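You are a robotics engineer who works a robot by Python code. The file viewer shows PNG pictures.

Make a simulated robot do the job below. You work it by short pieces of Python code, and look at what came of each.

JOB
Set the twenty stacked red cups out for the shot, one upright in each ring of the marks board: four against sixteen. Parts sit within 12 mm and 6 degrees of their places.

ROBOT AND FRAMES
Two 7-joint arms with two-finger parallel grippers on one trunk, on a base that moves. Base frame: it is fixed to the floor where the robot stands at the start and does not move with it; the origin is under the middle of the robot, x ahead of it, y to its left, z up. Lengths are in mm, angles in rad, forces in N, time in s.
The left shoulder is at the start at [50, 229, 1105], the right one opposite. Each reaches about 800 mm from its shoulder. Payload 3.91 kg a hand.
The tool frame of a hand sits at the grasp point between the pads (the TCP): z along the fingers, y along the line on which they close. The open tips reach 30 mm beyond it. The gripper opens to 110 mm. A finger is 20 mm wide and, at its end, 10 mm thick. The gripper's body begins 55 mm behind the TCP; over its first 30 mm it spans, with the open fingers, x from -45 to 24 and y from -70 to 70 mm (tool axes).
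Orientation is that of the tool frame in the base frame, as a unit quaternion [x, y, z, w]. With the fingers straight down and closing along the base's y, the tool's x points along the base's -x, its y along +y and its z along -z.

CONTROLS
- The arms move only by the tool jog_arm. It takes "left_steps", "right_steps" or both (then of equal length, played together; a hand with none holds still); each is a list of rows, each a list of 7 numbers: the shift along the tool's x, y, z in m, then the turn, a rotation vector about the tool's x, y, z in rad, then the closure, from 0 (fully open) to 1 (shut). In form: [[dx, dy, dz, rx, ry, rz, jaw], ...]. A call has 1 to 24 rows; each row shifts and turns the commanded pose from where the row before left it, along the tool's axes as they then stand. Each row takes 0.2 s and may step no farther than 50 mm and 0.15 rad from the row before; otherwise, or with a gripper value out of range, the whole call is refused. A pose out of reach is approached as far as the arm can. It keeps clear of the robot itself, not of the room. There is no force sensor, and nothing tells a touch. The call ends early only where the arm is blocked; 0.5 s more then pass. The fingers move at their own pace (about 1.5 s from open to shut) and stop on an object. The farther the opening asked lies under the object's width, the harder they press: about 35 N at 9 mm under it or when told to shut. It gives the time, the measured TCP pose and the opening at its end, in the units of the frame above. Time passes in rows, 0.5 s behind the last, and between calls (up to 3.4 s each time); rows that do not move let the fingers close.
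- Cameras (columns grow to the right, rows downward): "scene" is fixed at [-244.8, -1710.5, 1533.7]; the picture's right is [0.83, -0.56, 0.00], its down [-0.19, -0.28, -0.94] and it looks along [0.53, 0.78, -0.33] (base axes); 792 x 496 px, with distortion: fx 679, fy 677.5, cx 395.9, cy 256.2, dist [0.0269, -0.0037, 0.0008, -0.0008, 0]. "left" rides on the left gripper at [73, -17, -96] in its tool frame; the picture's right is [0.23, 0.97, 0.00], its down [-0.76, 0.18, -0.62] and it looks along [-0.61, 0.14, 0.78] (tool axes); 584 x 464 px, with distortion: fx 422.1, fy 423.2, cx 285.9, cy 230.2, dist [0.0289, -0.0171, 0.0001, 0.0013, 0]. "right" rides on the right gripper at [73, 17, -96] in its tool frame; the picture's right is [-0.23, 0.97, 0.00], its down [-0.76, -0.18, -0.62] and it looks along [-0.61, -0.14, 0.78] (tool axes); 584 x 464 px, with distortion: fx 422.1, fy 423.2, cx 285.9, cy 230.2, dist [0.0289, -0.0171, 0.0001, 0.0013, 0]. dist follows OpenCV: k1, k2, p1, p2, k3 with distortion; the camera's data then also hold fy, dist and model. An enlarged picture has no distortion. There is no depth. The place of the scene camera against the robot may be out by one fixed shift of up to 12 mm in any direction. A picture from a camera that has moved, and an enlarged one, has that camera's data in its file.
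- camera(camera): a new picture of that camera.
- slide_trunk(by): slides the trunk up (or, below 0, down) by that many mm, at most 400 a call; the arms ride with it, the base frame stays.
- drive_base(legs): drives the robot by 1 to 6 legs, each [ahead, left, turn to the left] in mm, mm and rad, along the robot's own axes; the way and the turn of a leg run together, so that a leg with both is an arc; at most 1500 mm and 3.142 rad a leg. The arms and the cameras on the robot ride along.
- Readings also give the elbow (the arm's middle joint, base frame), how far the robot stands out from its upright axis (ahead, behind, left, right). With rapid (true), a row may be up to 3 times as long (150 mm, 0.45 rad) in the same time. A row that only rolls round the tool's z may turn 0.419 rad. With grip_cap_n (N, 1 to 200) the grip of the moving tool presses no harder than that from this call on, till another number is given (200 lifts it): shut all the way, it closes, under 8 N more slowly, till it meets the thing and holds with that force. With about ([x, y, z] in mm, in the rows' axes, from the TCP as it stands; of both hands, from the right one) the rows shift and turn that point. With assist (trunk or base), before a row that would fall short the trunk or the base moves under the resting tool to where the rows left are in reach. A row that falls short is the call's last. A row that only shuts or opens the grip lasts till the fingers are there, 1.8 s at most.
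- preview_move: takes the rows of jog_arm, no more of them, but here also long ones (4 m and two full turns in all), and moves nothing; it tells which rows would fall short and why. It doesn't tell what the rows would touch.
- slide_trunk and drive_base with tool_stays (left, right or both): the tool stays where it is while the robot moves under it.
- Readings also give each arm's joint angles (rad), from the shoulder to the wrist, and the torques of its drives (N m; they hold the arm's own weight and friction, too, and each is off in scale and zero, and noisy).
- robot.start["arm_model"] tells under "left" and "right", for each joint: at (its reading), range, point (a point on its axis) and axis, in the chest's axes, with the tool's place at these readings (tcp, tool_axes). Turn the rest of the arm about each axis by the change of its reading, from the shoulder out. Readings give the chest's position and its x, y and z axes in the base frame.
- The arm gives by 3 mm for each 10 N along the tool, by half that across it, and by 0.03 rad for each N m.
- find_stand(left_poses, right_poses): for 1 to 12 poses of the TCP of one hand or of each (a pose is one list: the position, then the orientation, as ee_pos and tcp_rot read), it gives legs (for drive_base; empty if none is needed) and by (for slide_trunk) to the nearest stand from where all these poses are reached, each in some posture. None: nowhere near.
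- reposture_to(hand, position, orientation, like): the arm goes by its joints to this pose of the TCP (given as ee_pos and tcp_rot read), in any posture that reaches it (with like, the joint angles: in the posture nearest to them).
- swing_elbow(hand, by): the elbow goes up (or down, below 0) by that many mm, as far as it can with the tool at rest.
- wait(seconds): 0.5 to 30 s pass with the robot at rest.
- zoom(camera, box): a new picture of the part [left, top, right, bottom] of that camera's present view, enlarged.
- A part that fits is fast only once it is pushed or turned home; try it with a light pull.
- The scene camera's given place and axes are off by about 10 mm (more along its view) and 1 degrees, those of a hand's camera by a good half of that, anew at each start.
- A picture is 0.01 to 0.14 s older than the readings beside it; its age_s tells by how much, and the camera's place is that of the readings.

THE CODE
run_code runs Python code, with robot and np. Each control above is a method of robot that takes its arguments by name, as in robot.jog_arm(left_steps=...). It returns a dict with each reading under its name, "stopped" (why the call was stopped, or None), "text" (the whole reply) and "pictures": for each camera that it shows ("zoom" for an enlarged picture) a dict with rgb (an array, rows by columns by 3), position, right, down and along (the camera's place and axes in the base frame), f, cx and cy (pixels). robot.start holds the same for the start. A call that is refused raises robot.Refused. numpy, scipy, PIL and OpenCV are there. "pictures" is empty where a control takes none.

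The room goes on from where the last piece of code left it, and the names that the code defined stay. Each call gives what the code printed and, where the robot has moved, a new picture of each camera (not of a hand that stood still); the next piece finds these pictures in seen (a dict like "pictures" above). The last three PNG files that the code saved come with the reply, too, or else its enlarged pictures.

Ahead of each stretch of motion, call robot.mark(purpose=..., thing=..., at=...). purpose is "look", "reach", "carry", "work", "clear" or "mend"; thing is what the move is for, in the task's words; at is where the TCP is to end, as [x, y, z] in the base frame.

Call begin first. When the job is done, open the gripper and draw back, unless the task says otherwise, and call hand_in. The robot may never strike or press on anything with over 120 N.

Request:
begin()

```text
The code runs in /workdir/runs/start0.
clock: 0.0
left_ee_pos: [417.4, -9.5, 1003.1]
left_tcp_rot: [-0.001, 1.0, 0.0, 0.001]
left_opening: 110.0
left_joint angles: [1.763, 0.237, -1.518, 1.637, -1.377, 1.655, -1.728]
left_joint torques: [14.63, 0.98, 6.16, -0.72, 0.02, 0.07, -0.04]
left_elbow: [349.7, 282.5, 1165.4]
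right_ee_pos: [278.9, -376.6, 1059.1]
right_tcp_rot: [0.0, 1.0, 0.0, 0.0]
right_opening: 109.9
right_joint angles: [0.735, 1.614, -0.199, 2.215, -1.201, 1.97, -2.442]
right_joint torques: [4.55, 8.32, 3.12, -2.1, -0.03, -0.05, 0.01]
right_elbow: [58.4, -537.8, 1125.0]
trunk travel left (down, up): [-325.0, 178.0]
robot x, y, heading: [4.5, -0.8, -0.007]
stands out: [461.0, 295.0, 335.0, 602.0]
chest position: [0.4, -0.3, 1104.4]
chest axes: [[1.0, 0.0, 0.0], [0.0, 1.0, 0.0], [0.0, 0.0, 1.0]]
at 0 s; pictures: scene, right, left
```

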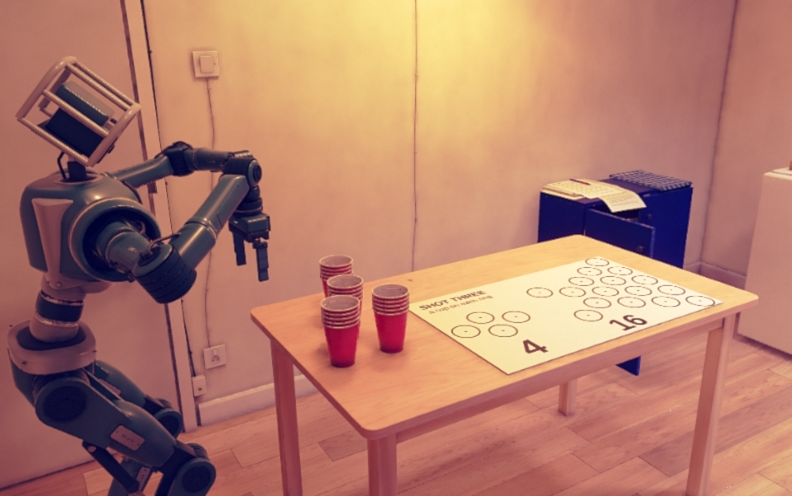

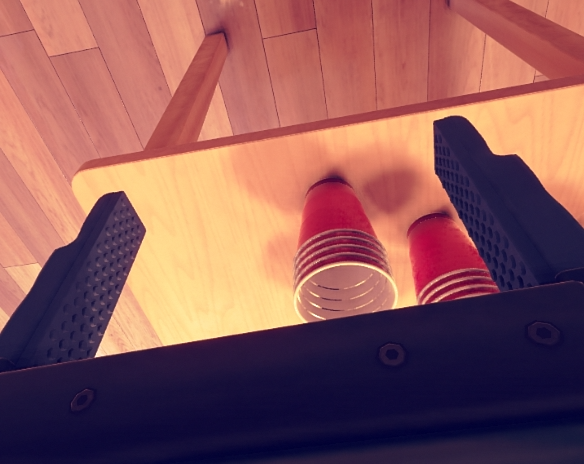

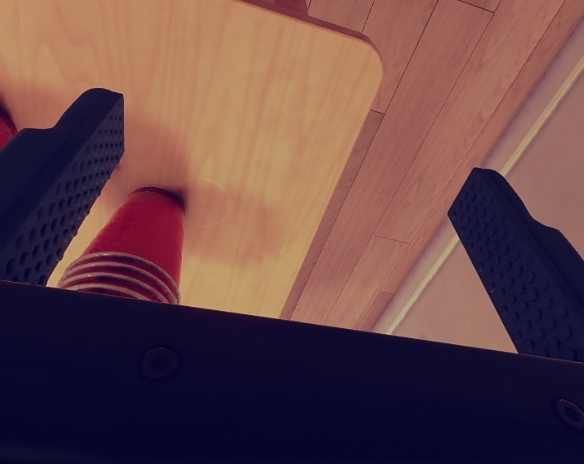

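```python
import json
from PIL import Image
st=robot.start
print(st.keys())
for k,v in st.items():
    if k not in('pictures','text'): print(k, v)
for k,p in st['pictures'].items():
    print(k,{a:b for a,b in p.items() if a!='rgb'})
z1=robot.zoom(camera='scene',box=[300,240,432,380])
z2=robot.zoom(camera='scene',box=[400,240,740,390])
print(z1['text']); print({a:b for a,b in z1['pictures']['zoom'].items() if a!='rgb'}, z1['pictures']['zoom']['rgb'].shape)
```

```text
dict_keys(['stopped', 'text', 'clock', 'left_ee_pos', 'left_tcp_rot', 'left_opening', 'left_joint angles', 'left_joint torques', 'left_elbow', 'right_ee_pos', 'right_tcp_rot', 'right_opening', 'right_joint angles', 'right_joint torques', 'right_elbow', 'trunk travel left (down, up)', 'robot x, y, heading', 'stands out', 'chest position', 'chest axes', 'pictures', 'arm_model'])
stopped None
clock 0.0
left_ee_pos [417.4, -9.5, 1003.1]
left_tcp_rot [-0.001, 1.0, 0.0, 0.001]
left_opening 110.0
left_joint angles [1.763, 0.237, -1.518, 1.637, -1.377, 1.655, -1.728]
left_joint torques [14.63, 0.98, 6.16, -0.72, 0.02, 0.07, -0.04]
left_elbow [349.7, 282.5, 1165.4]
right_ee_pos [278.9, -376.6, 1059.1]
right_tcp_rot [0.0, 1.0, 0.0, 0.0]
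right_opening 109.9
right_joint angles [0.735, 1.614, -0.199, 2.215, -1.201, 1.97, -2.442]
right_joint torques [4.55, 8.32, 3.12, -2.1, -0.03, -0.05, 0.01]
right_elbow [58.4, -537.8, 1125.0]
trunk travel left (down, up) [-325.0, 178.0]
robot x, y, heading [4.5, -0.8, -0.007]
stands out [461.0, 295.0, 335.0, 602.0]
chest position [0.4, -0.3, 1104.4]
chest axes [[1.0, 0.0, 0.0], [0.0, 1.0, 0.0], [0.0, 0.0, 1.0]]
arm_model {'left': {'at': [1.76243, 0.23719, -1.51809, 1.63764, -1.37794, 1.65457, -1.72823], 'range': [[-1.15192, 2.96706], [-0.40143, 2.56563], [-2.56563, 2.56563], [0.03491, 2.51327], [-2.86234, 2.86234], [-2.00713, 2.00713], [-3.00197, 3.00197]], 'point': [[50.0, 164.6, 0.0], [50.0, 229.0, 0.0], [138.7, 250.9, 17.2], [350.2, 282.4, 59.3], [384.5, 191.3, 71.2], [416.4, -9.4, 88.2], [416.4, -9.4, 33.2]], 'axis': [[0.0, -1.0, 0.0], [-0.1904, 0.0, 0.9817], [-0.9542, -0.235, -0.1851], [0.2023, -0.0511, -0.978], [-0.1561, 0.9842, -0.0838], [0.9876, 0.1567, 0.0], [0.0, 0.0001, 1.0]], 'slides': [False, False, False, False, False, False, False], 'tcp': [416.4, -9.5, -101.8], 'tool_axes': [[-1.0, 0.0, 0.0], [0.0, 1.0, -0.0001], [0.0, -0.0001, -1.0]]}, 'right': {'at': [0.73478, 1.61426, -0.19844, 2.21535, -1.20096, 1.97048, -2.44154], 'range': [[-1.15192, 2.96706], [-0.40143, 2.56563], [-2.56563, 2.56563], [0.03491, 2.51327], [-2.86234, 2.86234], [-2.00713, 2.00713], [-3.00197, 3.00197]], 'point': [[50.0, -164.6, 0.0], [50.0, -229.0, 0.0], [47.3, -321.9, 3.0], [58.2, -538.9, 20.2], [135.7, -498.0, 64.2], [279.4, -376.9, 143.6], [279.4, -376.9, 88.6]], 'axis': [[0.0, -1.0, 0.0], [-0.742, 0.0, -0.6704], [-0.0291, -0.9991, 0.0322], [-0.5103, 0.0426, 0.859], [0.7046, 0.5934, 0.3891], [-0.6442, 0.7648, 0.0001], [-0.0001, 0.0001, -1.0]], 'slides': [False, False, False, False, False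, False, False], 'tcp': [279.4, -376.9, -46.4], 'tool_axes': [[-1.0, 0.0001, 0.0001], [0.0001, 1.0, 0.0001], [-0.0001, 0.0001, -1.0]]}}
scene {'position': array([ -244.8, -1710.5,  1533.7]), 'right': array([ 0.8262, -0.5634,  0.    ]), 'down': array([-0.188 , -0.2757, -0.9427]), 'along': array([ 0.5311,  0.7788, -0.3337]), 'f': 679.0, 'cx': 395.9, 'cy': 256.2, 'fy': 677.5, 'dist': array([ 0.0269, -0.0037,  0.0008, -0.0008,  0.    ]), 'model': 'radial', 'age_s': 0.096}
right {'position': array([ 206.2, -360.2, 1154.9]), 'right': array([0.2269, 0.9739, 0.001 ]), 'down': array([ 0.7611, -0.1779,  0.6239]), 'along': array([ 0.6078, -0.1408, -0.7815]), 'f': 422.1, 'cx': 285.9, 'cy': 230.2, 'fy': 423.2, 'dist': array([ 0.0289, -0.0171,  0.0001,  0.0013,  0.    ]), 'model': 'radial', 'age_s': 0.054}
left {'position': array([ 344.2,  -27.7, 1099.5]), 'right': array([-0.2287,  0.9735,  0.001 ]), 'down': array([0.7622, 0.1784, 0.6223]), 'along': array([ 0.6056,  0.1431, -0.7828]), 'f': 422.1, 'cx': 285.9, 'cy': 230.2, 'fy': 423.2, 'dist': array([ 0.0289, -0.0171,  0.0001,  0.0013,  0.    ]), 'model': 'radial', 'age_s': 0.034}
3.56 times; it has an f, cx and cy of its own
{'position': array([ -244.8, -1710.5,  1533.7]), 'right': array([ 0.8262, -0.5634,  0.    ]), 'down': array([-0.188 , -0.2757, -0.9427]), 'along': array([ 0.5311,  0.7788, -0.3337]), 'f': 2414.1, 'cx': 502.1, 'cy': 57.6, 'age_s': 0.096} (498, 792, 3)
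at 0 s; pictures: 002_zoom.png, 003_zoom.png
```

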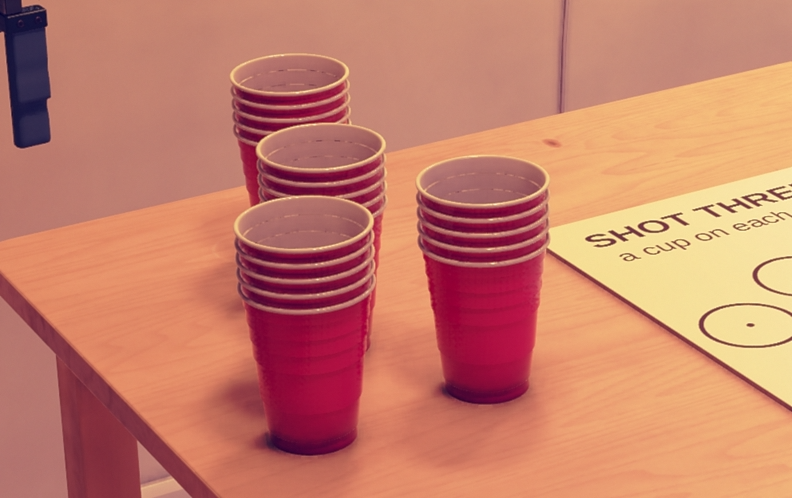

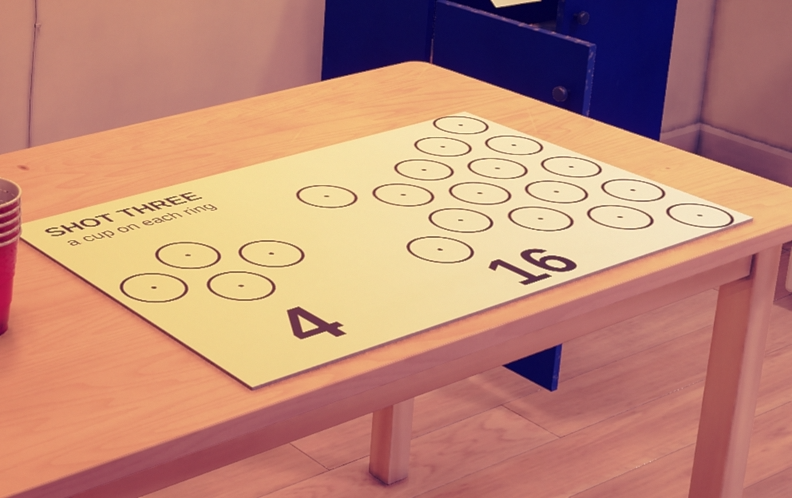

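```python
import cv2, os
from scipy.spatial.transform import Rotation as Rot
def ray(p,u,v):
    fy=p.get('fy',p['f'])
    if 'dist' in p:
        K=np.array([[p['f'],0,p['cx']],[0,fy,p['cy']],[0,0,1.]])
        x,y=cv2.undistortPoints(np.array([[[u,v]]],float),K,np.array(p['dist'],float))[0,0]
    else:
        x=(u-p['cx'])/p['f']; y=(v-p['cy'])/fy
    d=x*np.array(p['right'])+y*np.array(p['down'])+np.array(p['along'])
    return np.array(p['position'],float), d/np.linalg.norm(d)
def onz(p,u,v,z):
    o,d=ray(p,u,v); return o+d*(z-o[2])/d[2]
def proj(p,P):
    P=np.atleast_2d(np.array(P,float))-np.array(p['position'])
    x=P@p['right'];y=P@p['down'];z=P@p['along']
    x=x/z;y=y/z
    if 'dist' in p:
        k1,k2,p1,p2,k3=p['dist'];r2=x*x+y*y
        f=1+k1*r2+k2*r2*r2+k3*r2**3
        x,y=x*f+2*p1*x*y+p2*(r2+2*x*x), y*f+p1*(r2+2*y*y)+2*p2*x*y
    return np.stack([p['f']*x+p['cx'],p.get('fy',p['f'])*y+p['cy']],1)
def tri(rays):
    A=np.zeros((3,3));b=np.zeros(3)
    for o,d in rays:
        M=np.eye(3)-np.outer(d,d);A+=M;b+=M@o
    P=np.linalg.solve(A,b)
    return P,[np.linalg.norm(np.cross(P-o,d)) for o,d in rays]
S0=st['pictures']['scene'];R0=st['pictures']['right'];L0=st['pictures']['left']
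Z1=z1['pictures']['zoom'];Z2=z2['pictures']['zoom']
print(tri([ray(Z1,304,222),ray(R0,345,291)]))
for z in (700,720,750,780):
    print(z,[onz(S0,*uv,z).round() for uv in [(250,311),(372,437),(762,297),(579,235)]])
    print('  R',[onz(R0,*uv,z).round() for uv in [(75,178),(300,131),(580,85)]], 'L',[onz(L0,*uv,z).round() for uv in [(378,55),(280,310)]])
zr=robot.zoom(camera='right',box=[270,160,520,340])
zl=robot.zoom(camera='left',box=[0,130,260,330])
zs=robot.zoom(camera='scene',box=[230,200,792,496])
print(os.getcwd(),os.listdir('.'))
```

```text
(array([ 504.80609023, -372.28166924,  875.25044684]), [np.float64(2.7217933943681336), np.float64(2.721793394368138)])
700 [array([444.,  75., 700.]), array([ 400., -676.,  700.]), array([1814., -726.,  700.]), array([1837.,   32.,  700.])]
  R [array([ 419., -680.,  700.]), array([ 421., -393.,  700.]), array([438., -90., 700.])] L [array([437.,  80., 700.]), array([796.,  70., 700.])]
720 [array([428.,  32., 720.]), array([ 384., -701.,  720.]), array([1764., -749.,  720.]), array([1787.,  -10.,  720.])]
  R [array([ 410., -666.,  720.]), array([ 411., -392.,  720.]), array([ 428., -102.,  720.])] L [array([433.,  75., 720.]), array([773.,  65., 720.])]
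750 [array([403., -33., 750.]), array([ 361., -738.,  750.]), array([1690., -785.,  750.]), array([1712.,  -73.,  750.])]
  R [array([ 396., -645.,  750.]), array([ 397., -389.,  750.]), array([ 413., -120.,  750.])] L [array([426.,  67., 750.]), array([739.,  58., 750.])]
780 [array([378., -97., 780.]), array([ 338., -776.,  780.]), array([1616., -820.,  780.]), array([1637., -135.,  780.])]
  R [array([ 382., -624.,  780.]), array([ 383., -387.,  780.]), array([ 397., -138.,  780.])] L [array([419.,  59., 780.]), array([705.,  51., 780.])]
/workdir/runs/start0 ['now.json', '.link', '.new', '.mark', '.shown', 'printed.txt', 'pics']
at 0 s; pictures: 004_zoom.png, 005_zoom.png, 006_zoom.png
```

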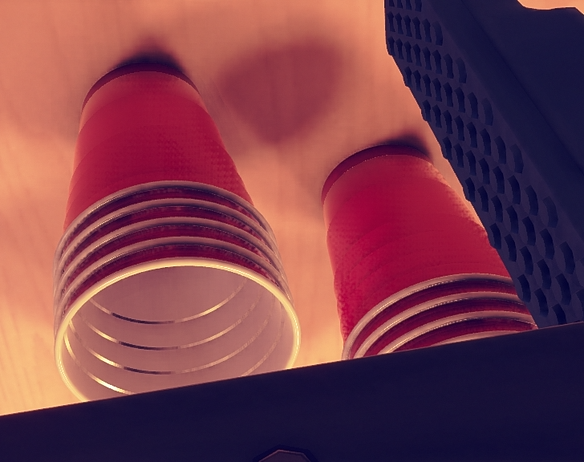

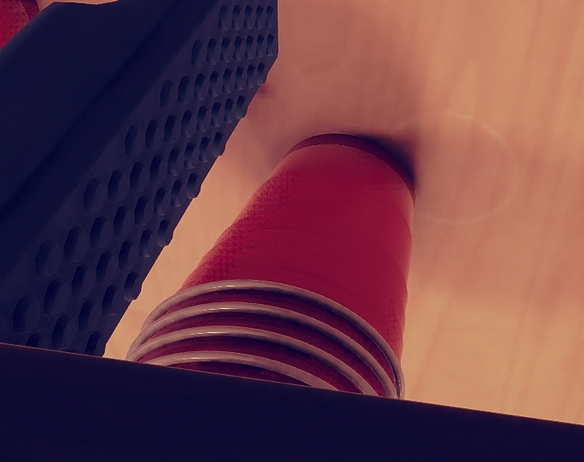

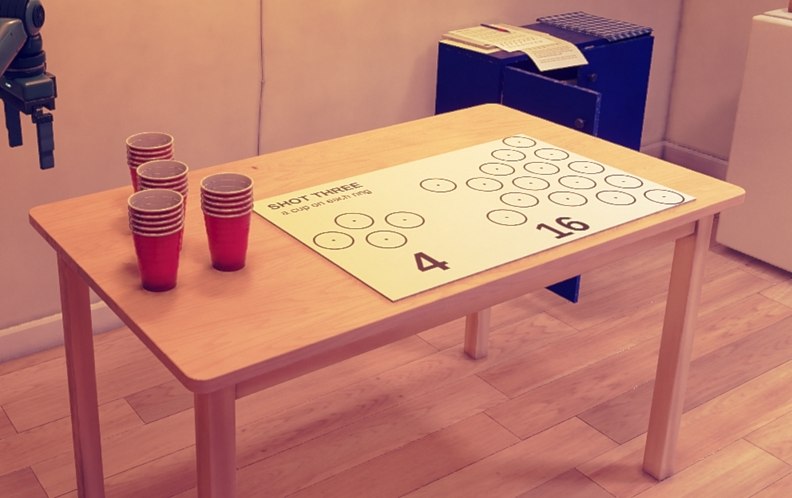

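```python
ZR=zr['pictures']['zoom'];ZL=zl['pictures']['zoom'];ZS=zs['pictures']['zoom']
print('wall',[onz(S0,*uv,0).round() for uv in [(200,426),(275,405),(0,495),(100,462),(700,280),(748,292)]])
print('white thing',[onz(S0,*uv,0).round() for uv in [(738,335),(791,355)]])
print('legs',[onz(S0,*uv,0).round() for uv in [(567,415)]], onz(ZS,657,480,0).round(), onz(R0,215,35,0).round())
print('blue door',onz(S0,638,376,0).round(),onz(S0,638,376,60).round())
print('L wall',[onz(L0,*uv,0).round() for uv in [(372,330),(583,25)]])
rings_px=[(154,287),(241,286),(188,255),(271,253),(326,196),(403,195),(423,169),(443,147),(461,125),(440,249),(460,220),(480,194),(497,168),(514,145),(540,218),(556,191),(571,167),(620,216),(633,190),(700,215)]
for z in (708,):
    for uv in rings_px: print(uv,onz(Z2,*uv,z).round())
    print('board',[onz(Z2,*uv,z).round() for uv in [(252,387),(752,217),(466,112)]], onz(Z1,548,229,z).round())
print('cups',[onz(Z1,*uv,875).round() for uv in [(304,222),(321,146),(290,74),(483,180)]])
print('bases',[onz(Z1,*uv,708).round() for uv in [(312,437),(486,388)]])
za=robot.zoom(camera='scene',box=[310,280,382,372])
zb=robot.zoom(camera='scene',box=[330,275,462,358])
zc=robot.zoom(camera='scene',box=[180,190,312,290])
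for z in (za,zb,zc): print(z['text'])
```

```text
wall [array([421., 640.,   0.]), array([730., 614.,   0.]), array([-267.,  625.,    0.]), array([ 47., 622.,   0.]), array([3492.,  457.,    0.]), array([3548.,  187.,    0.])]
white thing [array([2955.,  -99.,    0.]), array([2958., -360.,    0.])]
legs [array([1679., -124.,    0.])] [1638. -725.    0.] [ 445. -600.    0.]
blue door [2185.  -83.    0.] [2090. -147.   60.]
L wall [array([1620.,  634.,    0.]), array([428., 719.,   0.])]
(154, 287) [ 878. -409.  708.]
(241, 286) [ 965. -465.  708.]
(188, 255) [ 971. -362.  708.]
(271, 253) [1061. -416.  708.]
(326, 196) [1251. -323.  708.]
(403, 195) [1340. -379.  708.]
(423, 169) [1437. -329.  708.]
(443, 147) [1529. -286.  708.]
(461, 125) [1625. -238.  708.]
(440, 249) [1244. -526.  708.]
(460, 220) [1336. -479.  708.]
(480, 194) [1429. -435.  708.]
(497, 168) [1526. -385.  708.]
(514, 145) [1622. -339.  708.]
(540, 218) [1428. -534.  708.]
(556, 191) [1523. -487.  708.]
(571, 167) [1616. -442.  708.]
(620, 216) [1520. -589.  708.]
(633, 190) [1613. -544.  708.]
(700, 215) [1610. -646.  708.]
board [array([ 809., -650.,  708.]), array([1660., -688.,  708.]), array([1679., -202.,  708.])] [ 855. -168.  708.]
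cups [array([ 501., -376.,  875.]), array([ 582., -260.,  875.]), array([ 641., -110.,  875.]), array([ 644., -382.,  875.])]
bases [array([ 503., -374.,  708.]), array([ 647., -381.,  708.])]
5.41 times; it has an f, cx and cy of its own
6.00 times; it has an f, cx and cy of its own
4.97 times; it has an f, cx and cy of its own
at 0 s; pictures: 007_zoom.png, 008_zoom.png, 009_zoom.png
```

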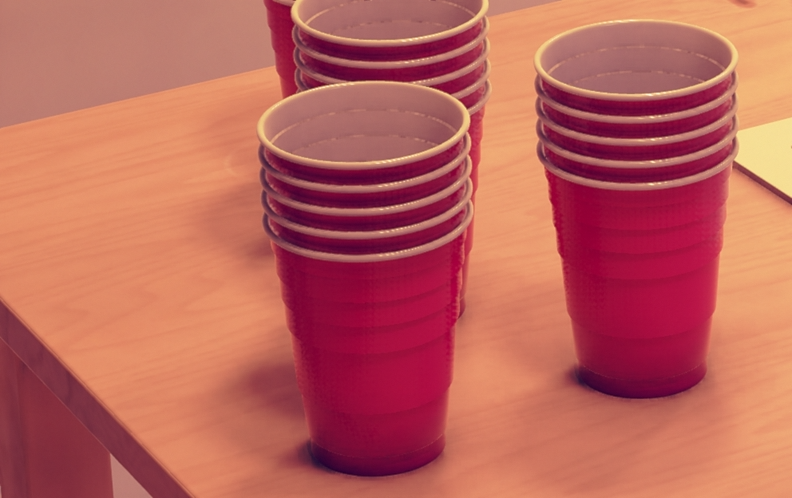

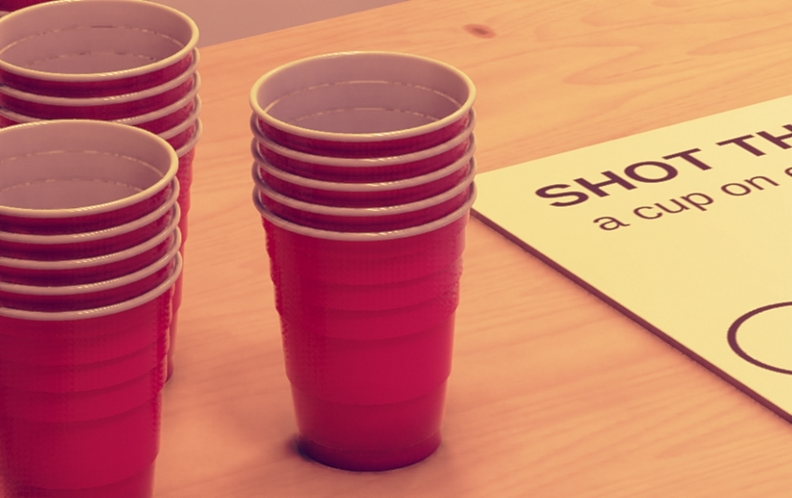

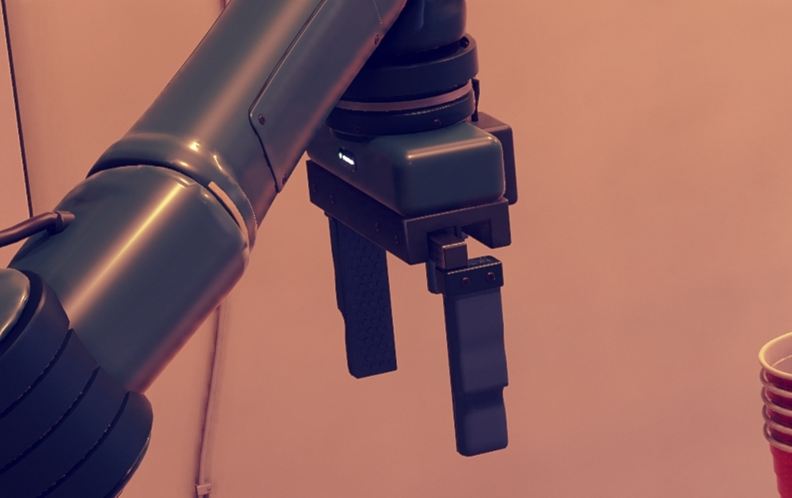

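```python
from scipy.ndimage import map_coordinates, gaussian_filter
from scipy.optimize import least_squares
def zoom(cam,box):
    return robot.zoom(camera=cam,box=[float(b) for b in box])['pictures']['zoom']
boxes=[[440,285,572,368],[520,250,652,333],[560,280,692,363],[600,250,732,333],[404,268,536,351]]
ZB=[zoom('scene',b) for b in boxes]
names='a b c d e f g h i j k l m n o p q r s t'.split()
ring0={n:onz(Z2,*uv,708) for n,uv in zip(names,rings_px)}
def gray(p): return p['rgb'].astype(float)[...,:2].mean(2)
def ring_pts(p,C,R,z,N=72,span=7,img=None):
    g=gaussian_filter(gray(p),0.7) if img is None else img
    out=[]
    H,W=g.shape
    for a in np.linspace(0,2*np.pi,N,endpoint=False):
        rr=np.linspace(R-span,R+span,57)
        P=np.stack([C[0]+rr*np.cos(a),C[1]+rr*np.sin(a),np.full_like(rr,z)],1)
        uv=proj(p,P)
        if uv.min()<2 or uv[:,0].max()>W-3 or uv[:,1].max()>H-3: continue
        v=map_coordinates(g,[uv[:,1],uv[:,0]],order=1)
        bg=np.percentile(v,85); d=np.clip(bg-v-0.3*(bg-v.min()),0,None)
        if bg-v.min()<30 or d[0]>0 or d[-1]>0: continue
        out.append((uv*d[:,None]).sum(0)/d.sum())
    return np.array(out)
obs=[]
for n in names:
    for i,p in enumerate(ZB):
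        pts=ring_pts(p,ring0[n],38.5,708)
        if len(pts)>55: obs.append((n,i,pts))
print([(n,i,len(p)) for n,i,p in obs])
def rotp(p,w,t=(0,0,0)):
    R=Rot.from_rotvec(w).as_matrix();q=dict(p)
    for k in('right','down','along'): q[k]=R@np.array(p[k])
    q['position']=np.array(p['position'])+np.array(t); return q
def rays(p,uv):
    uv=np.atleast_2d(np.array(uv,float))
    fy=p.get('fy',p['f'])
    if 'dist' in p:
        K=np.array([[p['f'],0,p['cx']],[0,fy,p['cy']],[0,0,1.]])
        xy=cv2.undistortPoints(uv[:,None,:],K,np.array(p['dist'],float))[:,0]
    else: xy=np.stack([(uv[:,0]-p['cx'])/p['f'],(uv[:,1]-p['cy'])/fy],1)
    return xy[:,:1]*np.array(p['right'])+xy[:,1:]*np.array(p['down'])+np.array(p['along'])
def onzv(p,uv,z):
    d=rays(p,uv);o=np.array(p['position']);return o+d*((z-o[2])/d[:,2])[:,None]
def res(x):
    r=[]
    for n,i,pts in obs:
        P=onzv(rotp(ZB[i],[x[0],x[1],0]),pts,708);k=names.index(n)
        r.append(np.hypot(P[:,0]-x[3+2*k],P[:,1]-x[4+2*k])-x[2])
    return np.concatenate(r)
x0=np.r_[0,0,38.5,np.concatenate([ring0[n][:2] for n in names])]
s=least_squares(res,x0,x_scale=np.r_[.001,.001,np.ones(41)],loss='soft_l1',f_scale=.3)
print(np.degrees(s.x[:2]),s.x[2],np.std(s.fun))
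rc={n:s.x[3+2*k:5+2*k] for k,n in enumerate(names)}
for n in names: print(n,rc[n].round(1))
for a,b in ['in','nq','qs','st','hm','mp','pr','gl','lo','fk','ih','hg','gf','fe','tr','ro','ok','kj','ab','ac','bc','bd','cd']: print(a+b,np.linalg.norm(rc[a]-rc[b]).round(1),np.degrees(np.arctan2(*(rc[a]-rc[b])[::-1])).round(1),end=' | ')
```

```text
[('a', 0, 72), ('a', 4, 72), ('b', 0, 72), ('b', 4, 72), ('c', 0, 72), ('c', 4, 72), ('d', 0, 72), ('d', 4, 72), ('e', 0, 72), ('e', 1, 72), ('f', 1, 72), ('f', 2, 60), ('g', 1, 72), ('h', 1, 72), ('i', 1, 72), ('j', 1, 72), ('j', 2, 72), ('k', 1, 72), ('k', 2, 72), ('l', 1, 72), ('l', 2, 72), ('m', 1, 72), ('m', 3, 63), ('n', 1, 72), ('n', 3, 72), ('o', 1, 72), ('o', 2, 72), ('o', 3, 72), ('p', 1, 62), ('p', 2, 72), ('p', 3, 72), ('q', 3, 72), ('r', 2, 69), ('r', 3, 72), ('s', 2, 72), ('s', 3, 72), ('t', 3, 63)]
[0.72243593 0.7332155 ] 38.50300389509309 0.1072282965322839
a [ 869.5 -395.4]
b [ 955.8 -452.9]
c [ 962.5 -349.7]
d [1048.8 -407.2]
e [1238.1 -315.8]
f [1323.9 -373.3]
g [1416.8 -327.5]
h [1509.5 -281.7]
i [1602.5 -235.9]
j [1224.5 -522.4]
k [1317.1 -476.6]
l [1410.2 -430.8]
m [1502.9 -384.9]
n [1595.8 -339.1]
o [1403.6 -534. ]
p [1496.1 -488.2]
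q [1589.3 -442.2]
r [1489.6 -591.4]
s [1582.5 -545.7]
t [1576.  -648.8]
in 103.4 86.3 | nq 103.3 86.4 | qs 103.7 86.3 | st 103.3 86.4 | hm 103.4 86.3 | mp 103.5 86.3 | pr 103.4 86.4 | gl 103.5 86.3 | lo 103.4 86.3 | fk 103.6 86.3 | ih 103.7 26.2 | hg 103.3 26.3 | gf 103.6 26.2 | fe 103.3 -33.8 | tr 103.8 -33.6 | ro 103.4 -33.7 | ok 103.7 -33.6 | kj 103.3 26.3 | ab 103.7 146.3 | ac 103.7 -153.8 | bc 103.5 -93.7 | bd 103.7 -153.8 | cd 103.7 146.3 |
at 0 s; pictures: 012_zoom.png, 013_zoom.png, 014_zoom.png
```

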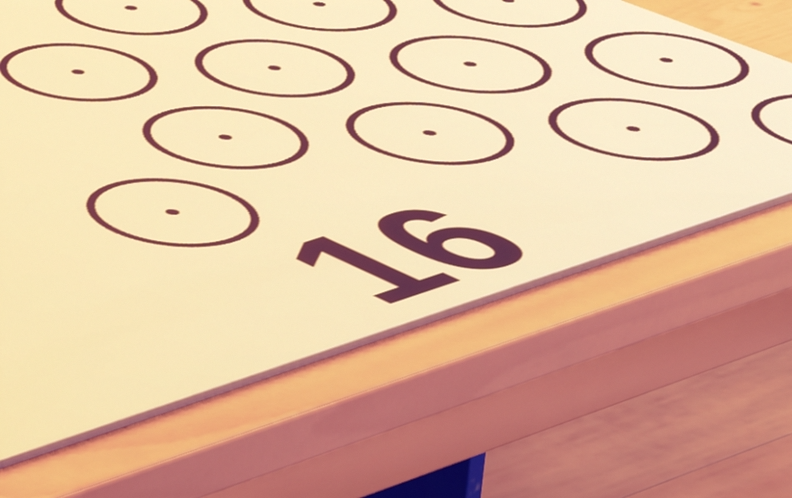

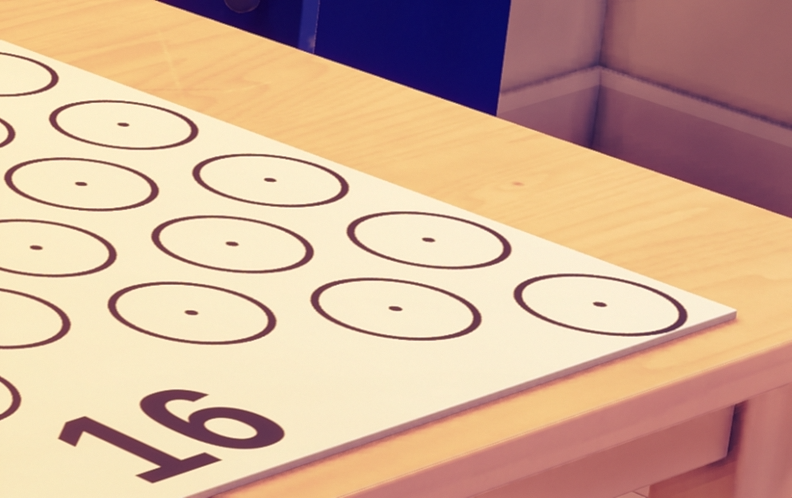

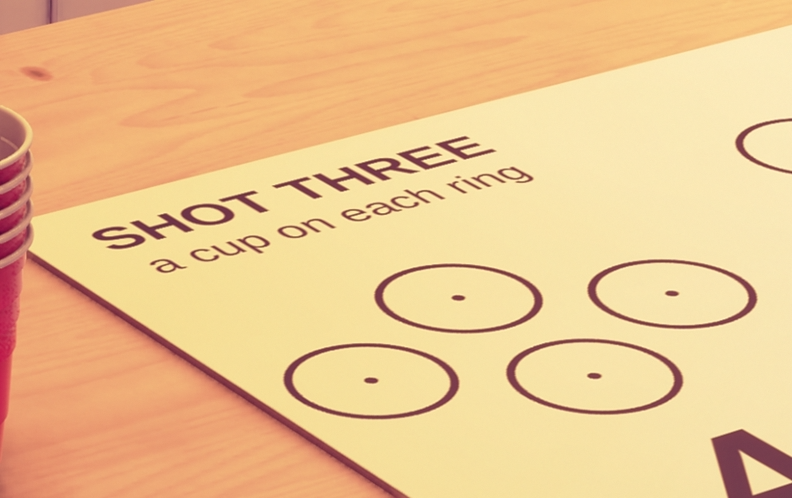

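```python
Wt=np.array([s.x[0],s.x[1],0])
ZA=za['pictures']['zoom'];ZBc=zb['pictures']['zoom'];ZC=zc['pictures']['zoom']
ZT=zoom('scene',[280,235,412,318])
def rim_pts(p,C,R,span=3.5,N=90,ch=1,thr=15,arange=None):
    g=gaussian_filter(p['rgb'][...,ch].astype(float),0.8);H,W=g.shape;out=[]
    A=np.linspace(0,2*np.pi,N,endpoint=False) if arange is None else np.linspace(*arange,N)
    for a in A:
        P=np.array([[C[0]+R*np.cos(a+e),C[1]+R*np.sin(a+e),C[2]] for e in(0,.01)])
        u=proj(p,P);t=u[1]-u[0];t/=np.linalg.norm(t);nrm=np.array([-t[1],t[0]])
        sc=p['f']/np.dot(P[0]-p['position'],p['along'])
        ss=np.linspace(-span*sc,span*sc,41);uv=u[0]+ss[:,None]*nrm
        if uv.min()<2 or uv[:,0].max()>W-3 or uv[:,1].max()>H-3: continue
        v=map_coordinates(g,[uv[:,1],uv[:,0]],order=1);k=v.argmax()
        if k<3 or k>37: continue
        base=max(v[:k].min(),v[k:].min())
        if v[k]-base<thr: continue
        lev=(v[k]+base)/2;i0=k
        while i0>0 and v[i0]>lev:i0-=1
        i1=k
        while i1<40 and v[i1]>lev:i1+=1
        w=np.clip(v[i0:i1+1]-lev,0,None);out.append((uv[i0:i1+1]*w[:,None]).sum(0)/w.sum())
    return np.array(out)
def fit_rim(p,C,R,z,it=3,fixR=False,**kw):
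    C=np.array([C[0],C[1],z],float)
    for k in range(it):
        pts=rim_pts(p,C,R,**kw);P=onzv(p,pts,z)
        f=least_squares(lambda x:np.hypot(P[:,0]-x[0],P[:,1]-x[1])-(R if fixR else x[2]),[C[0],C[1],R],loss='soft_l1',f_scale=.3)
        C[:2]=f.x[:2];R=R if fixR else f.x[2]
    return C,R,pts,np.std(f.fun)
rimobs={}
for n,uv,Z in [('A',(304,222),ZA),('B',(321,146),ZT),('C',(290,74),ZT),('D',(483,180),ZBc)]:
    C=onz(rotp(Z1,Wt),*uv,875)
    C,R,pts,e=fit_rim(rotp(Z,Wt),C,46,875);rimobs[n]=(Z,pts);print(n,C.round(1),round(R,2),len(pts),round(e,2))
C=onz(ZR,178,350,875)
C,R,pts,e=fit_rim(ZR,C,46,875,span=3,it=5);print('R',C.round(1),R,len(pts),e);rimR=pts
im=ZR['rgb'].copy()
for u in pts: cv2.circle(im,(int(round(u[0])),int(round(u[1]))),1,(0,255,0),-1)
Image.fromarray(im).save('a.png')
q=rotp(ZC,Wt)
tips=np.array([[278.9-10,-376.6-65,1029.1],[278.9+10,-376.6-65,1029.1],[278.9-10,-376.6+55,1029.1],[278.9+10,-376.6+55,1029.1]])
print(proj(q,tips))
Image.fromarray(ZC['rgb'][330:480,320:540]).resize((1100,750),Image.BICUBIC).save('b.png')
```

```text
A [ 500.6 -352.5  875. ] 46.83 90 0.17
B [ 583.8 -234.1  875. ] 46.89 90 0.25
C [645.5 -77.1 875. ] 47.03 90 0.14
D [ 644.2 -361.6  875. ] 47.17 90 0.2
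R [ 522.8 -374.3  875. ] 49.35707656901192 58 0.1617988021624218
[[475.26989528 420.85569504]
 [518.8281684  410.81589452]
 [366.51335112 345.1379746 ]
 [408.15257504 336.23210906]]
at 0 s; pictures: a.png, b.png
```

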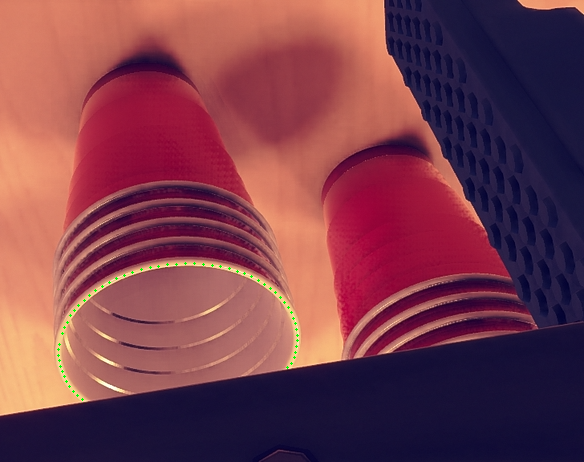

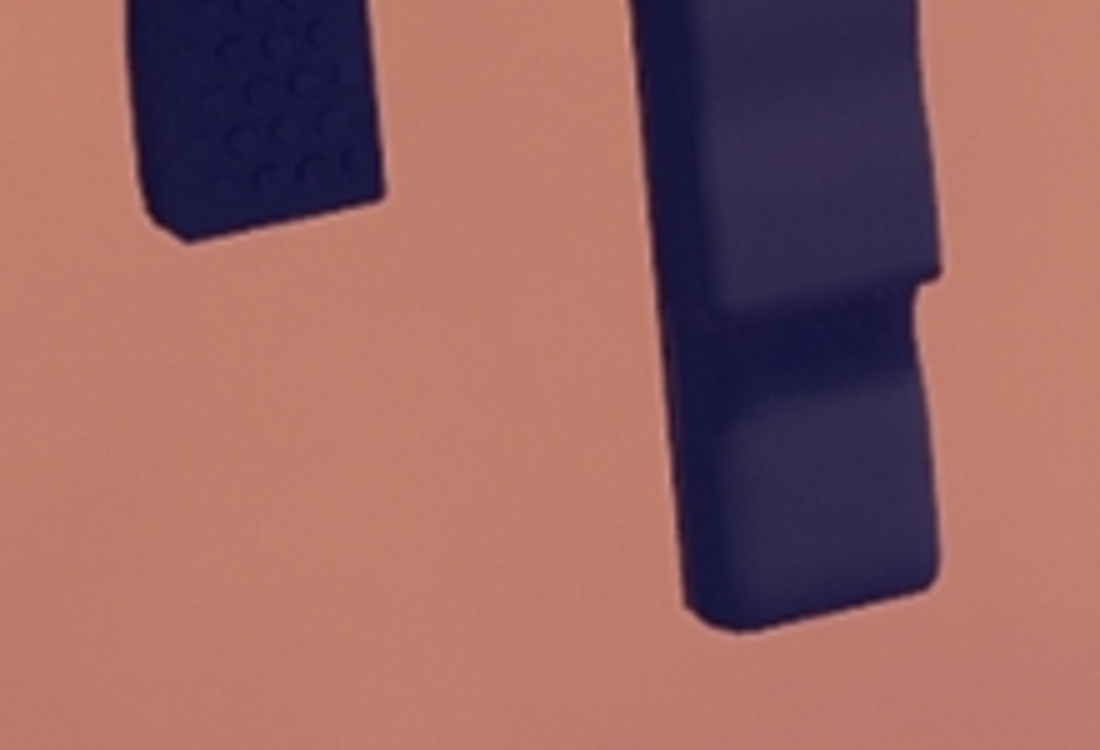

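```python
F={}
F['R0']=zoom('right',[80,170,180,250]);F['R1']=zoom('right',[400,105,500,185])
F['L0']=zoom('left',[60,80,160,170]);F['L1']=zoom('left',[425,155,525,235])
def pose(r,h):
    return np.array(r[h+'_ee_pos'],float),Rot.from_quat(r[h+'_tcp_rot']).as_matrix()
ims=[]
for k,p in F.items():
    P,R=pose(st,'right' if k[0]=='R' else 'left');sy=-55 if k[1]=='0' else 55
    uv=proj(p,[P+R@np.array([sx,sy,30]) for sx in(10,-10)]);print(k,uv.round(1),p['f'])
    im=(255*(p['rgb']/255.)**0.55).astype(np.uint8).copy()
    for u in uv: cv2.circle(im,(int(u[0]),int(u[1])),3,(0,255,0),1)
    ims.append(im)
Image.fromarray(np.hstack(ims[:2])).save('a.png');Image.fromarray(np.hstack(ims[2:])).save('b.png')
```

```text
R0 [[266.9  45.8]
 [407.9 303.9]] 2447.8
R1 [[313.4  17.5]
 [309.  337.9]] 2450.4
L0 [[363.3 160.5]
 [364.6 442.8]] 2181.3
L1 [[142.7 143.4]
 [  1.7 400.2]] 2455.4
at 0 s; pictures: a.png, b.png
```

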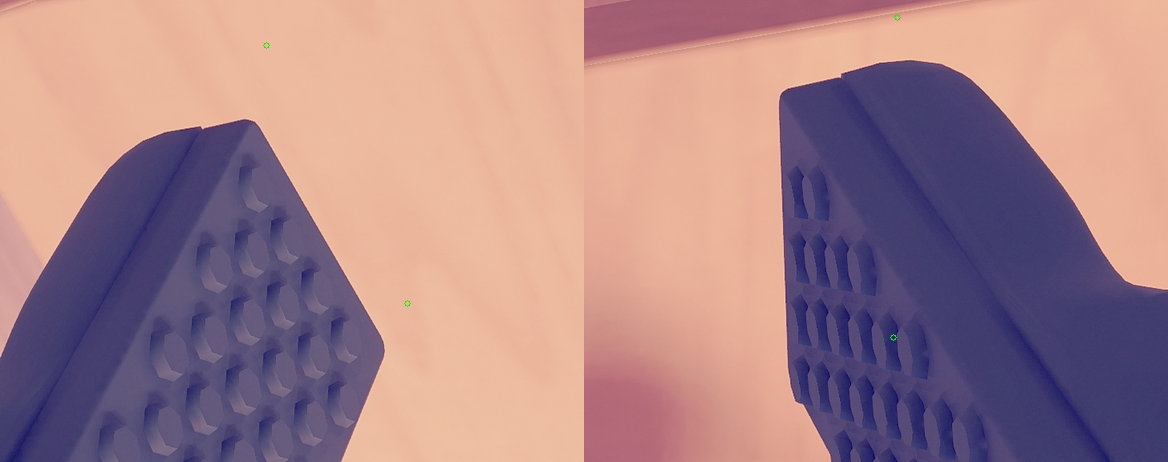

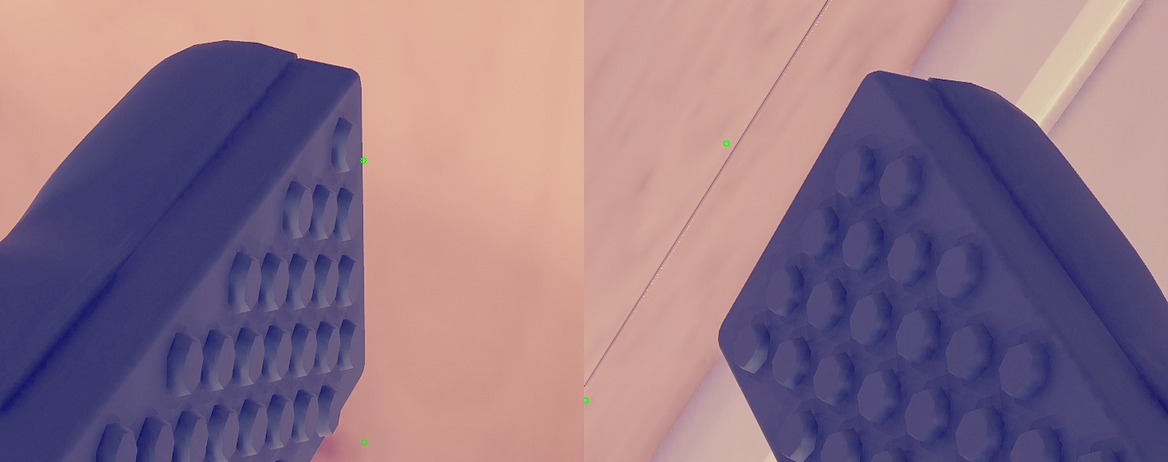

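```python
def hcam(p,Rtool,x):
    return rotp(p,Rtool@x[3:6],Rtool@x[:3])
def scam(p,x):
    # x: t(3), w(3)
    return rotp(p,x[3:6],x[:3])
tipobs={'R0':[(253,118),(386,350)],'R1':[(195,90),(206,385)],'L0':[(360,70),(365,372)],'L1':[(288,68),(133,337)]}
# lower rims in the scene zoom (front halves) for the pitch
qa=rotp(ZA,Wt); lowr={}
for n,Z,C in [('A',ZA,(500.6,-352.5)),('D',ZBc,(644.2,-361.6))]:
    q=rotp(Z,Wt);a0=np.arctan2(-1710-C[1],-245-C[0])
    for k in range(0,5):
        pts=rim_pts(q,[C[0],C[1],875-11.3*k],47,span=4,N=30,arange=(a0-1.0,a0+1.0),thr=10)
        f=least_squares(lambda x:np.hypot(*(onzv(q,pts,x[0])[:,:2]-C).T)-47,[875-11.3*k],loss='soft_l1',f_scale=.3)
        print(n,k,len(pts),f.x.round(2),np.std(f.fun).round(2))
PR,RR=pose(st,'right');PL,RL=pose(st,'left')
def res2(x):
    xs=x[:6];xr=x[6:12];xl=x[12:18];zt,Rr,hw,zl_=x[18:22];Cs=x[22:30].reshape(4,2);r=[]
    r+=list(xs[:3]/12)+[(xs[3]-Wt[0])/2e-4,(xs[4]-Wt[1])/2e-4,xs[5]/.012]
    for xx in(xr,xl): r+=list(xx[:3]/4)+list(xx[3:]/.007)
    r+=[(hw-10)/.5,(zl_-30)/.5]
    for k,n in enumerate('ABCD'):
        Z,pts=rimobs[n];P=onzv(scam(Z,xs),pts[::3],zt);r+=list((np.hypot(*(P[:,:2]-Cs[k]).T)-Rr)/.6)
    P=onzv(hcam(ZR,RR,xr),rimR[::2],zt);r+=list((np.hypot(*(P[:,:2]-Cs[0]).T)-Rr)/.5)
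    for k,p in F.items():
        P,R,xx=(PR,RR,xr) if k[0]=='R' else (PL,RL,xl);sy=-55 if k[1]=='0' else 55
        r+=list(((proj(hcam(p,R,xx),[P+R@np.array([sx,sy,zl_]) for sx in(hw,-hw)])-tipobs[k])/4).ravel())
    r+=list(((proj(scam(ZC,xs),[PR+RR@np.array([sx,55,zl_]) for sx in(hw,-hw)])-[(357.0,378.8),(397.6,369.4)])/1.5).ravel())
    return np.array(r)
x0=np.r_[0,0,0,Wt,np.zeros(12),890,47,10,30,500,-352,584,-234,645,-77,644,-361]
f2=least_squares(res2,x0,x_scale='jac');X=f2.x
sd=np.sqrt(np.diag(np.linalg.inv(f2.jac.T@f2.jac)))
np.set_printoptions(suppress=True,precision=3,linewidth=160)
print('scene',X[:6],sd[:6]);print('R',X[6:12],sd[6:12]);print('L',X[12:18]);print(X[18:22],sd[18:22]);print(X[22:].reshape(4,2),sd[22:]);print(f2.fun[-20:])
```

```text
A 0 30 [875.08] 0.12
A 1 30 [863.02] 0.48
A 2 30 [851.78] 0.41
A 3 30 [840.45] 0.43
A 4 30 [829.14] 0.48
D 0 30 [874.88] 0.1
D 1 30 [862.83] 0.36
D 2 30 [851.55] 0.43
D 3 30 [840.26] 0.43
D 4 30 [828.94] 0.41
scene [ 3.733 15.404  9.969  0.013  0.013 -0.005] [10.01   9.078  3.379  0.     0.     0.007]
R [ 5.324  4.985 -3.685 -0.006 -0.002  0.009] [0.39  0.762 0.632 0.004 0.002 0.003]
L [-9.012 -1.656  6.789 -0.002 -0.003  0.008]
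[898.679  45.969   9.673  29.969] [1.587 0.321 0.093 0.492]
[[ 495.71  -369.596]
 [ 577.789 -254.123]
 [ 639.013 -100.845]
 [ 636.297 -379.268]] [1.94  0.944 2.829 1.442 3.842 2.321 2.886 1.419]
[-0.237 -0.575  0.167 -0.138  0.403  0.965 -0.354 -0.422  0.226 -0.238  0.073  0.012 -0.069 -0.311 -0.297  0.62  -0.175 -0.391 -0.184 -0.106]
at 0 s; pictures: none, as the robot has not moved
```

```python
XS=X[:6].copy();XR=X[6:12].copy();XL=X[12:18].copy()
sc=lambda p:scam(p,XS)
# cup base -> table height
q=sc(ZA);Cs=X[22:].reshape(4,2)
for zt_ in (725,730,735):
    print(zt_,[np.hypot(*(onz(q,*uv,zt_)[:2]-Cs[0])).round(1) for uv in [(312,452),(376,475),(444,447)]])
ZTB=731
print('table',[onz(sc(ZS),*uv,ZTB).round() for uv in [(29,211),(195,381),(400,311),(600,241),(745,193),(497,103),(260,159)]])
print('floor',[onz(sc(ZS),*uv,0).round() for uv in [(657,480),(476,359)]],[onz(sc(S0),*uv,0).round() for uv in [(638,376),(738,335),(200,426)]])
def ony(p,u,v,y):
    o,d=ray(p,u,v);return o+d*(y-o[1])/d[1]
zq=robot.zoom(camera='scene',box=[0,270,360,496])['pictures']['zoom']
im=zq['rgb'].copy();im=(255*(im/255.)**0.7).astype(np.uint8)
for y,col in((0,(0,255,0)),(-120,(0,255,255))):
  for x in range(-100,401,100):
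    for z in range(200,1001,100):
        u=proj(sc(zq),[x,y,z])[0];cv2.circle(im,(int(u[0]),int(u[1])),2,col,-1)
        if y==0: cv2.putText(im,f'{x//100},{z//100}',(int(u[0])+3,int(u[1])),0,.35,col,1)
Image.fromarray(im).resize((1584,996)).save('a.png')
AM=st['arm_model']
def fk(h,qq,full=False):
    m=AM[h];T=np.eye(4);pts=[]
    for i in range(7):
        a=np.array(m['axis'][i],float);a/=np.linalg.norm(a);p=np.array(m['point'][i],float)
        pts.append(T[:3,:3]@p+T[:3,3])
        R=Rot.from_rotvec(a*(qq[i]-m['at'][i])).as_matrix();M=np.eye(4);M[:3,:3]=R;M[:3,3]=p-R@p;T=T@M
    P=T[:3,:3]@np.array(m['tcp'])+T[:3,3];R=T[:3,:3]@np.array(m['tool_axes']).T
    return (P,R,pts) if full else (P,R)
def ik(h,P,R,q0):
    rg=np.array(AM[h]['range'])
    def r(qq):
        p,Rm=fk(h,qq);return np.r_[p-P,300*Rot.from_matrix(Rm@R.T).as_rotvec(),0.5*(qq-q0)]
    f=least_squares(r,np.clip(q0,rg[:,0]+.06,rg[:,1]-.06),bounds=(rg[:,0]+.05,rg[:,1]-.05),max_nfev=60)
    return f.x,np.linalg.norm(f.fun[:6])
def toolR(yaw,tilt):
    # fingers lean by tilt toward the direction yaw; camera on the far/top side
    f=np.array([np.cos(yaw),np.sin(yaw),0]);up=np.array([0,0,1.])
    z=f*np.sin(tilt)-up*np.cos(tilt);x=f*np.cos(tilt)+up*np.sin(tilt)
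    return np.stack([x,np.cross(z,x),z],1)
for h in('left','right'):
    for z in (-220,-80):
        for P in([600,0,z],[700,0,z],[450,0,z],[350,0,z]):
            P=np.array(P,float);P[1]=229 if h=='left' else -229
            q0=np.array([1.0,0.6,-0.8,1.3,-0.5,1.0,0]);qq,e=ik(h,P,toolR(0,np.radians(30)),q0);print(h,P,qq.round(2),round(e,1),fk(h,qq,True)[2][3].round())
```

```text
725 [np.float64(37.0), np.float64(6.8), np.float64(34.2)]
730 [np.float64(32.8), np.float64(15.8), np.float64(30.6)]
735 [np.float64(31.0), np.float64(25.0), np.float64(29.7)]
table [array([443.,  81., 731.]), array([ 391., -650.,  731.]), array([ 776., -680.,  731.]), array([1267., -712.,  731.]), array([1708., -751.,  731.]), array([1786.,   -9.,  731.]), array([1009.,   36.,  731.])]
floor [array([1626., -701.,    0.]), array([1676.,  -95.,    0.])] [array([2177.,  -62.,    0.]), array([2926.,  -93.,    0.]), array([432., 720.,   0.])]
left [ 600.  229. -220.] [ 1.32  0.76 -1.39  1.58 -2.14  1.22  0.86] 0.0 [281. 429. -54.]
left [ 700.  229. -220.] [ 1.45  0.48 -1.52  0.97 -1.94  1.05  0.58] 0.0 [332. 354. -34.]
left [ 450.  229. -220.] [ 1.06  1.04 -1.19  2.21 -2.28  1.43  1.12] 0.0 [203. 488. -78.]
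left [ 350.  229. -220.] [ 1.1   1.18 -1.32  2.46 -2.3   1.44  1.28] 26.0 [173. 508. -58.]
left [600. 229. -80.] [ 1.54  0.74 -1.26  1.56 -1.97  1.49  0.77] 0.0 [292. 423.  -2.]
left [700. 229. -80.] [ 1.7   0.46 -1.53  0.94 -1.78  1.26  0.51] 0.0 [334. 350.  39.]
left [450. 229. -80.] [ 1.45  1.02 -1.12  2.18 -1.9   1.66  1.08] 0.0 [228. 483. -13.]
left [350. 229. -80.] [ 1.72  1.18 -1.3   2.46 -1.7   1.64  1.26] 16.2 [184. 508.  25.]
right [ 600. -229. -220.] [ 1.33  0.77 -1.39  1.58 -2.14  1.22  0.86] 0.0 [ 281. -430.  -54.]
right [ 700. -229. -220.] [ 1.45  0.48 -1.52  0.97 -1.94  1.05  0.58] 0.0 [ 332. -354.  -34.]
right [ 450. -229. -220.] [ 1.06  1.04 -1.19  2.21 -2.28  1.42  1.12] 0.0 [ 203. -488.  -77.]
right [ 350. -229. -220.] [ 1.17  1.19 -1.4   2.46 -2.29  1.42  1.3 ] 25.8 [ 175. -509.  -50.]
right [ 600. -229.  -80.] [ 1.54  0.74 -1.26  1.56 -1.97  1.49  0.77] 0.0 [ 292. -423.   -2.]
right [ 700. -229.  -80.] [ 1.7   0.46 -1.53  0.94 -1.78  1.26  0.51] 0.0 [ 334. -350.   38.]
right [ 450. -229.  -80.] [ 1.45  1.02 -1.12  2.18 -1.9   1.66  1.07] 0.0 [ 228. -483.  -13.]
right [ 350. -229.  -80.] [ 1.45  1.13 -1.01  2.46 -1.74  1.76  1.24] 16.1 [ 197. -502.   -7.]
at 0 s; pictures: a.png
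```

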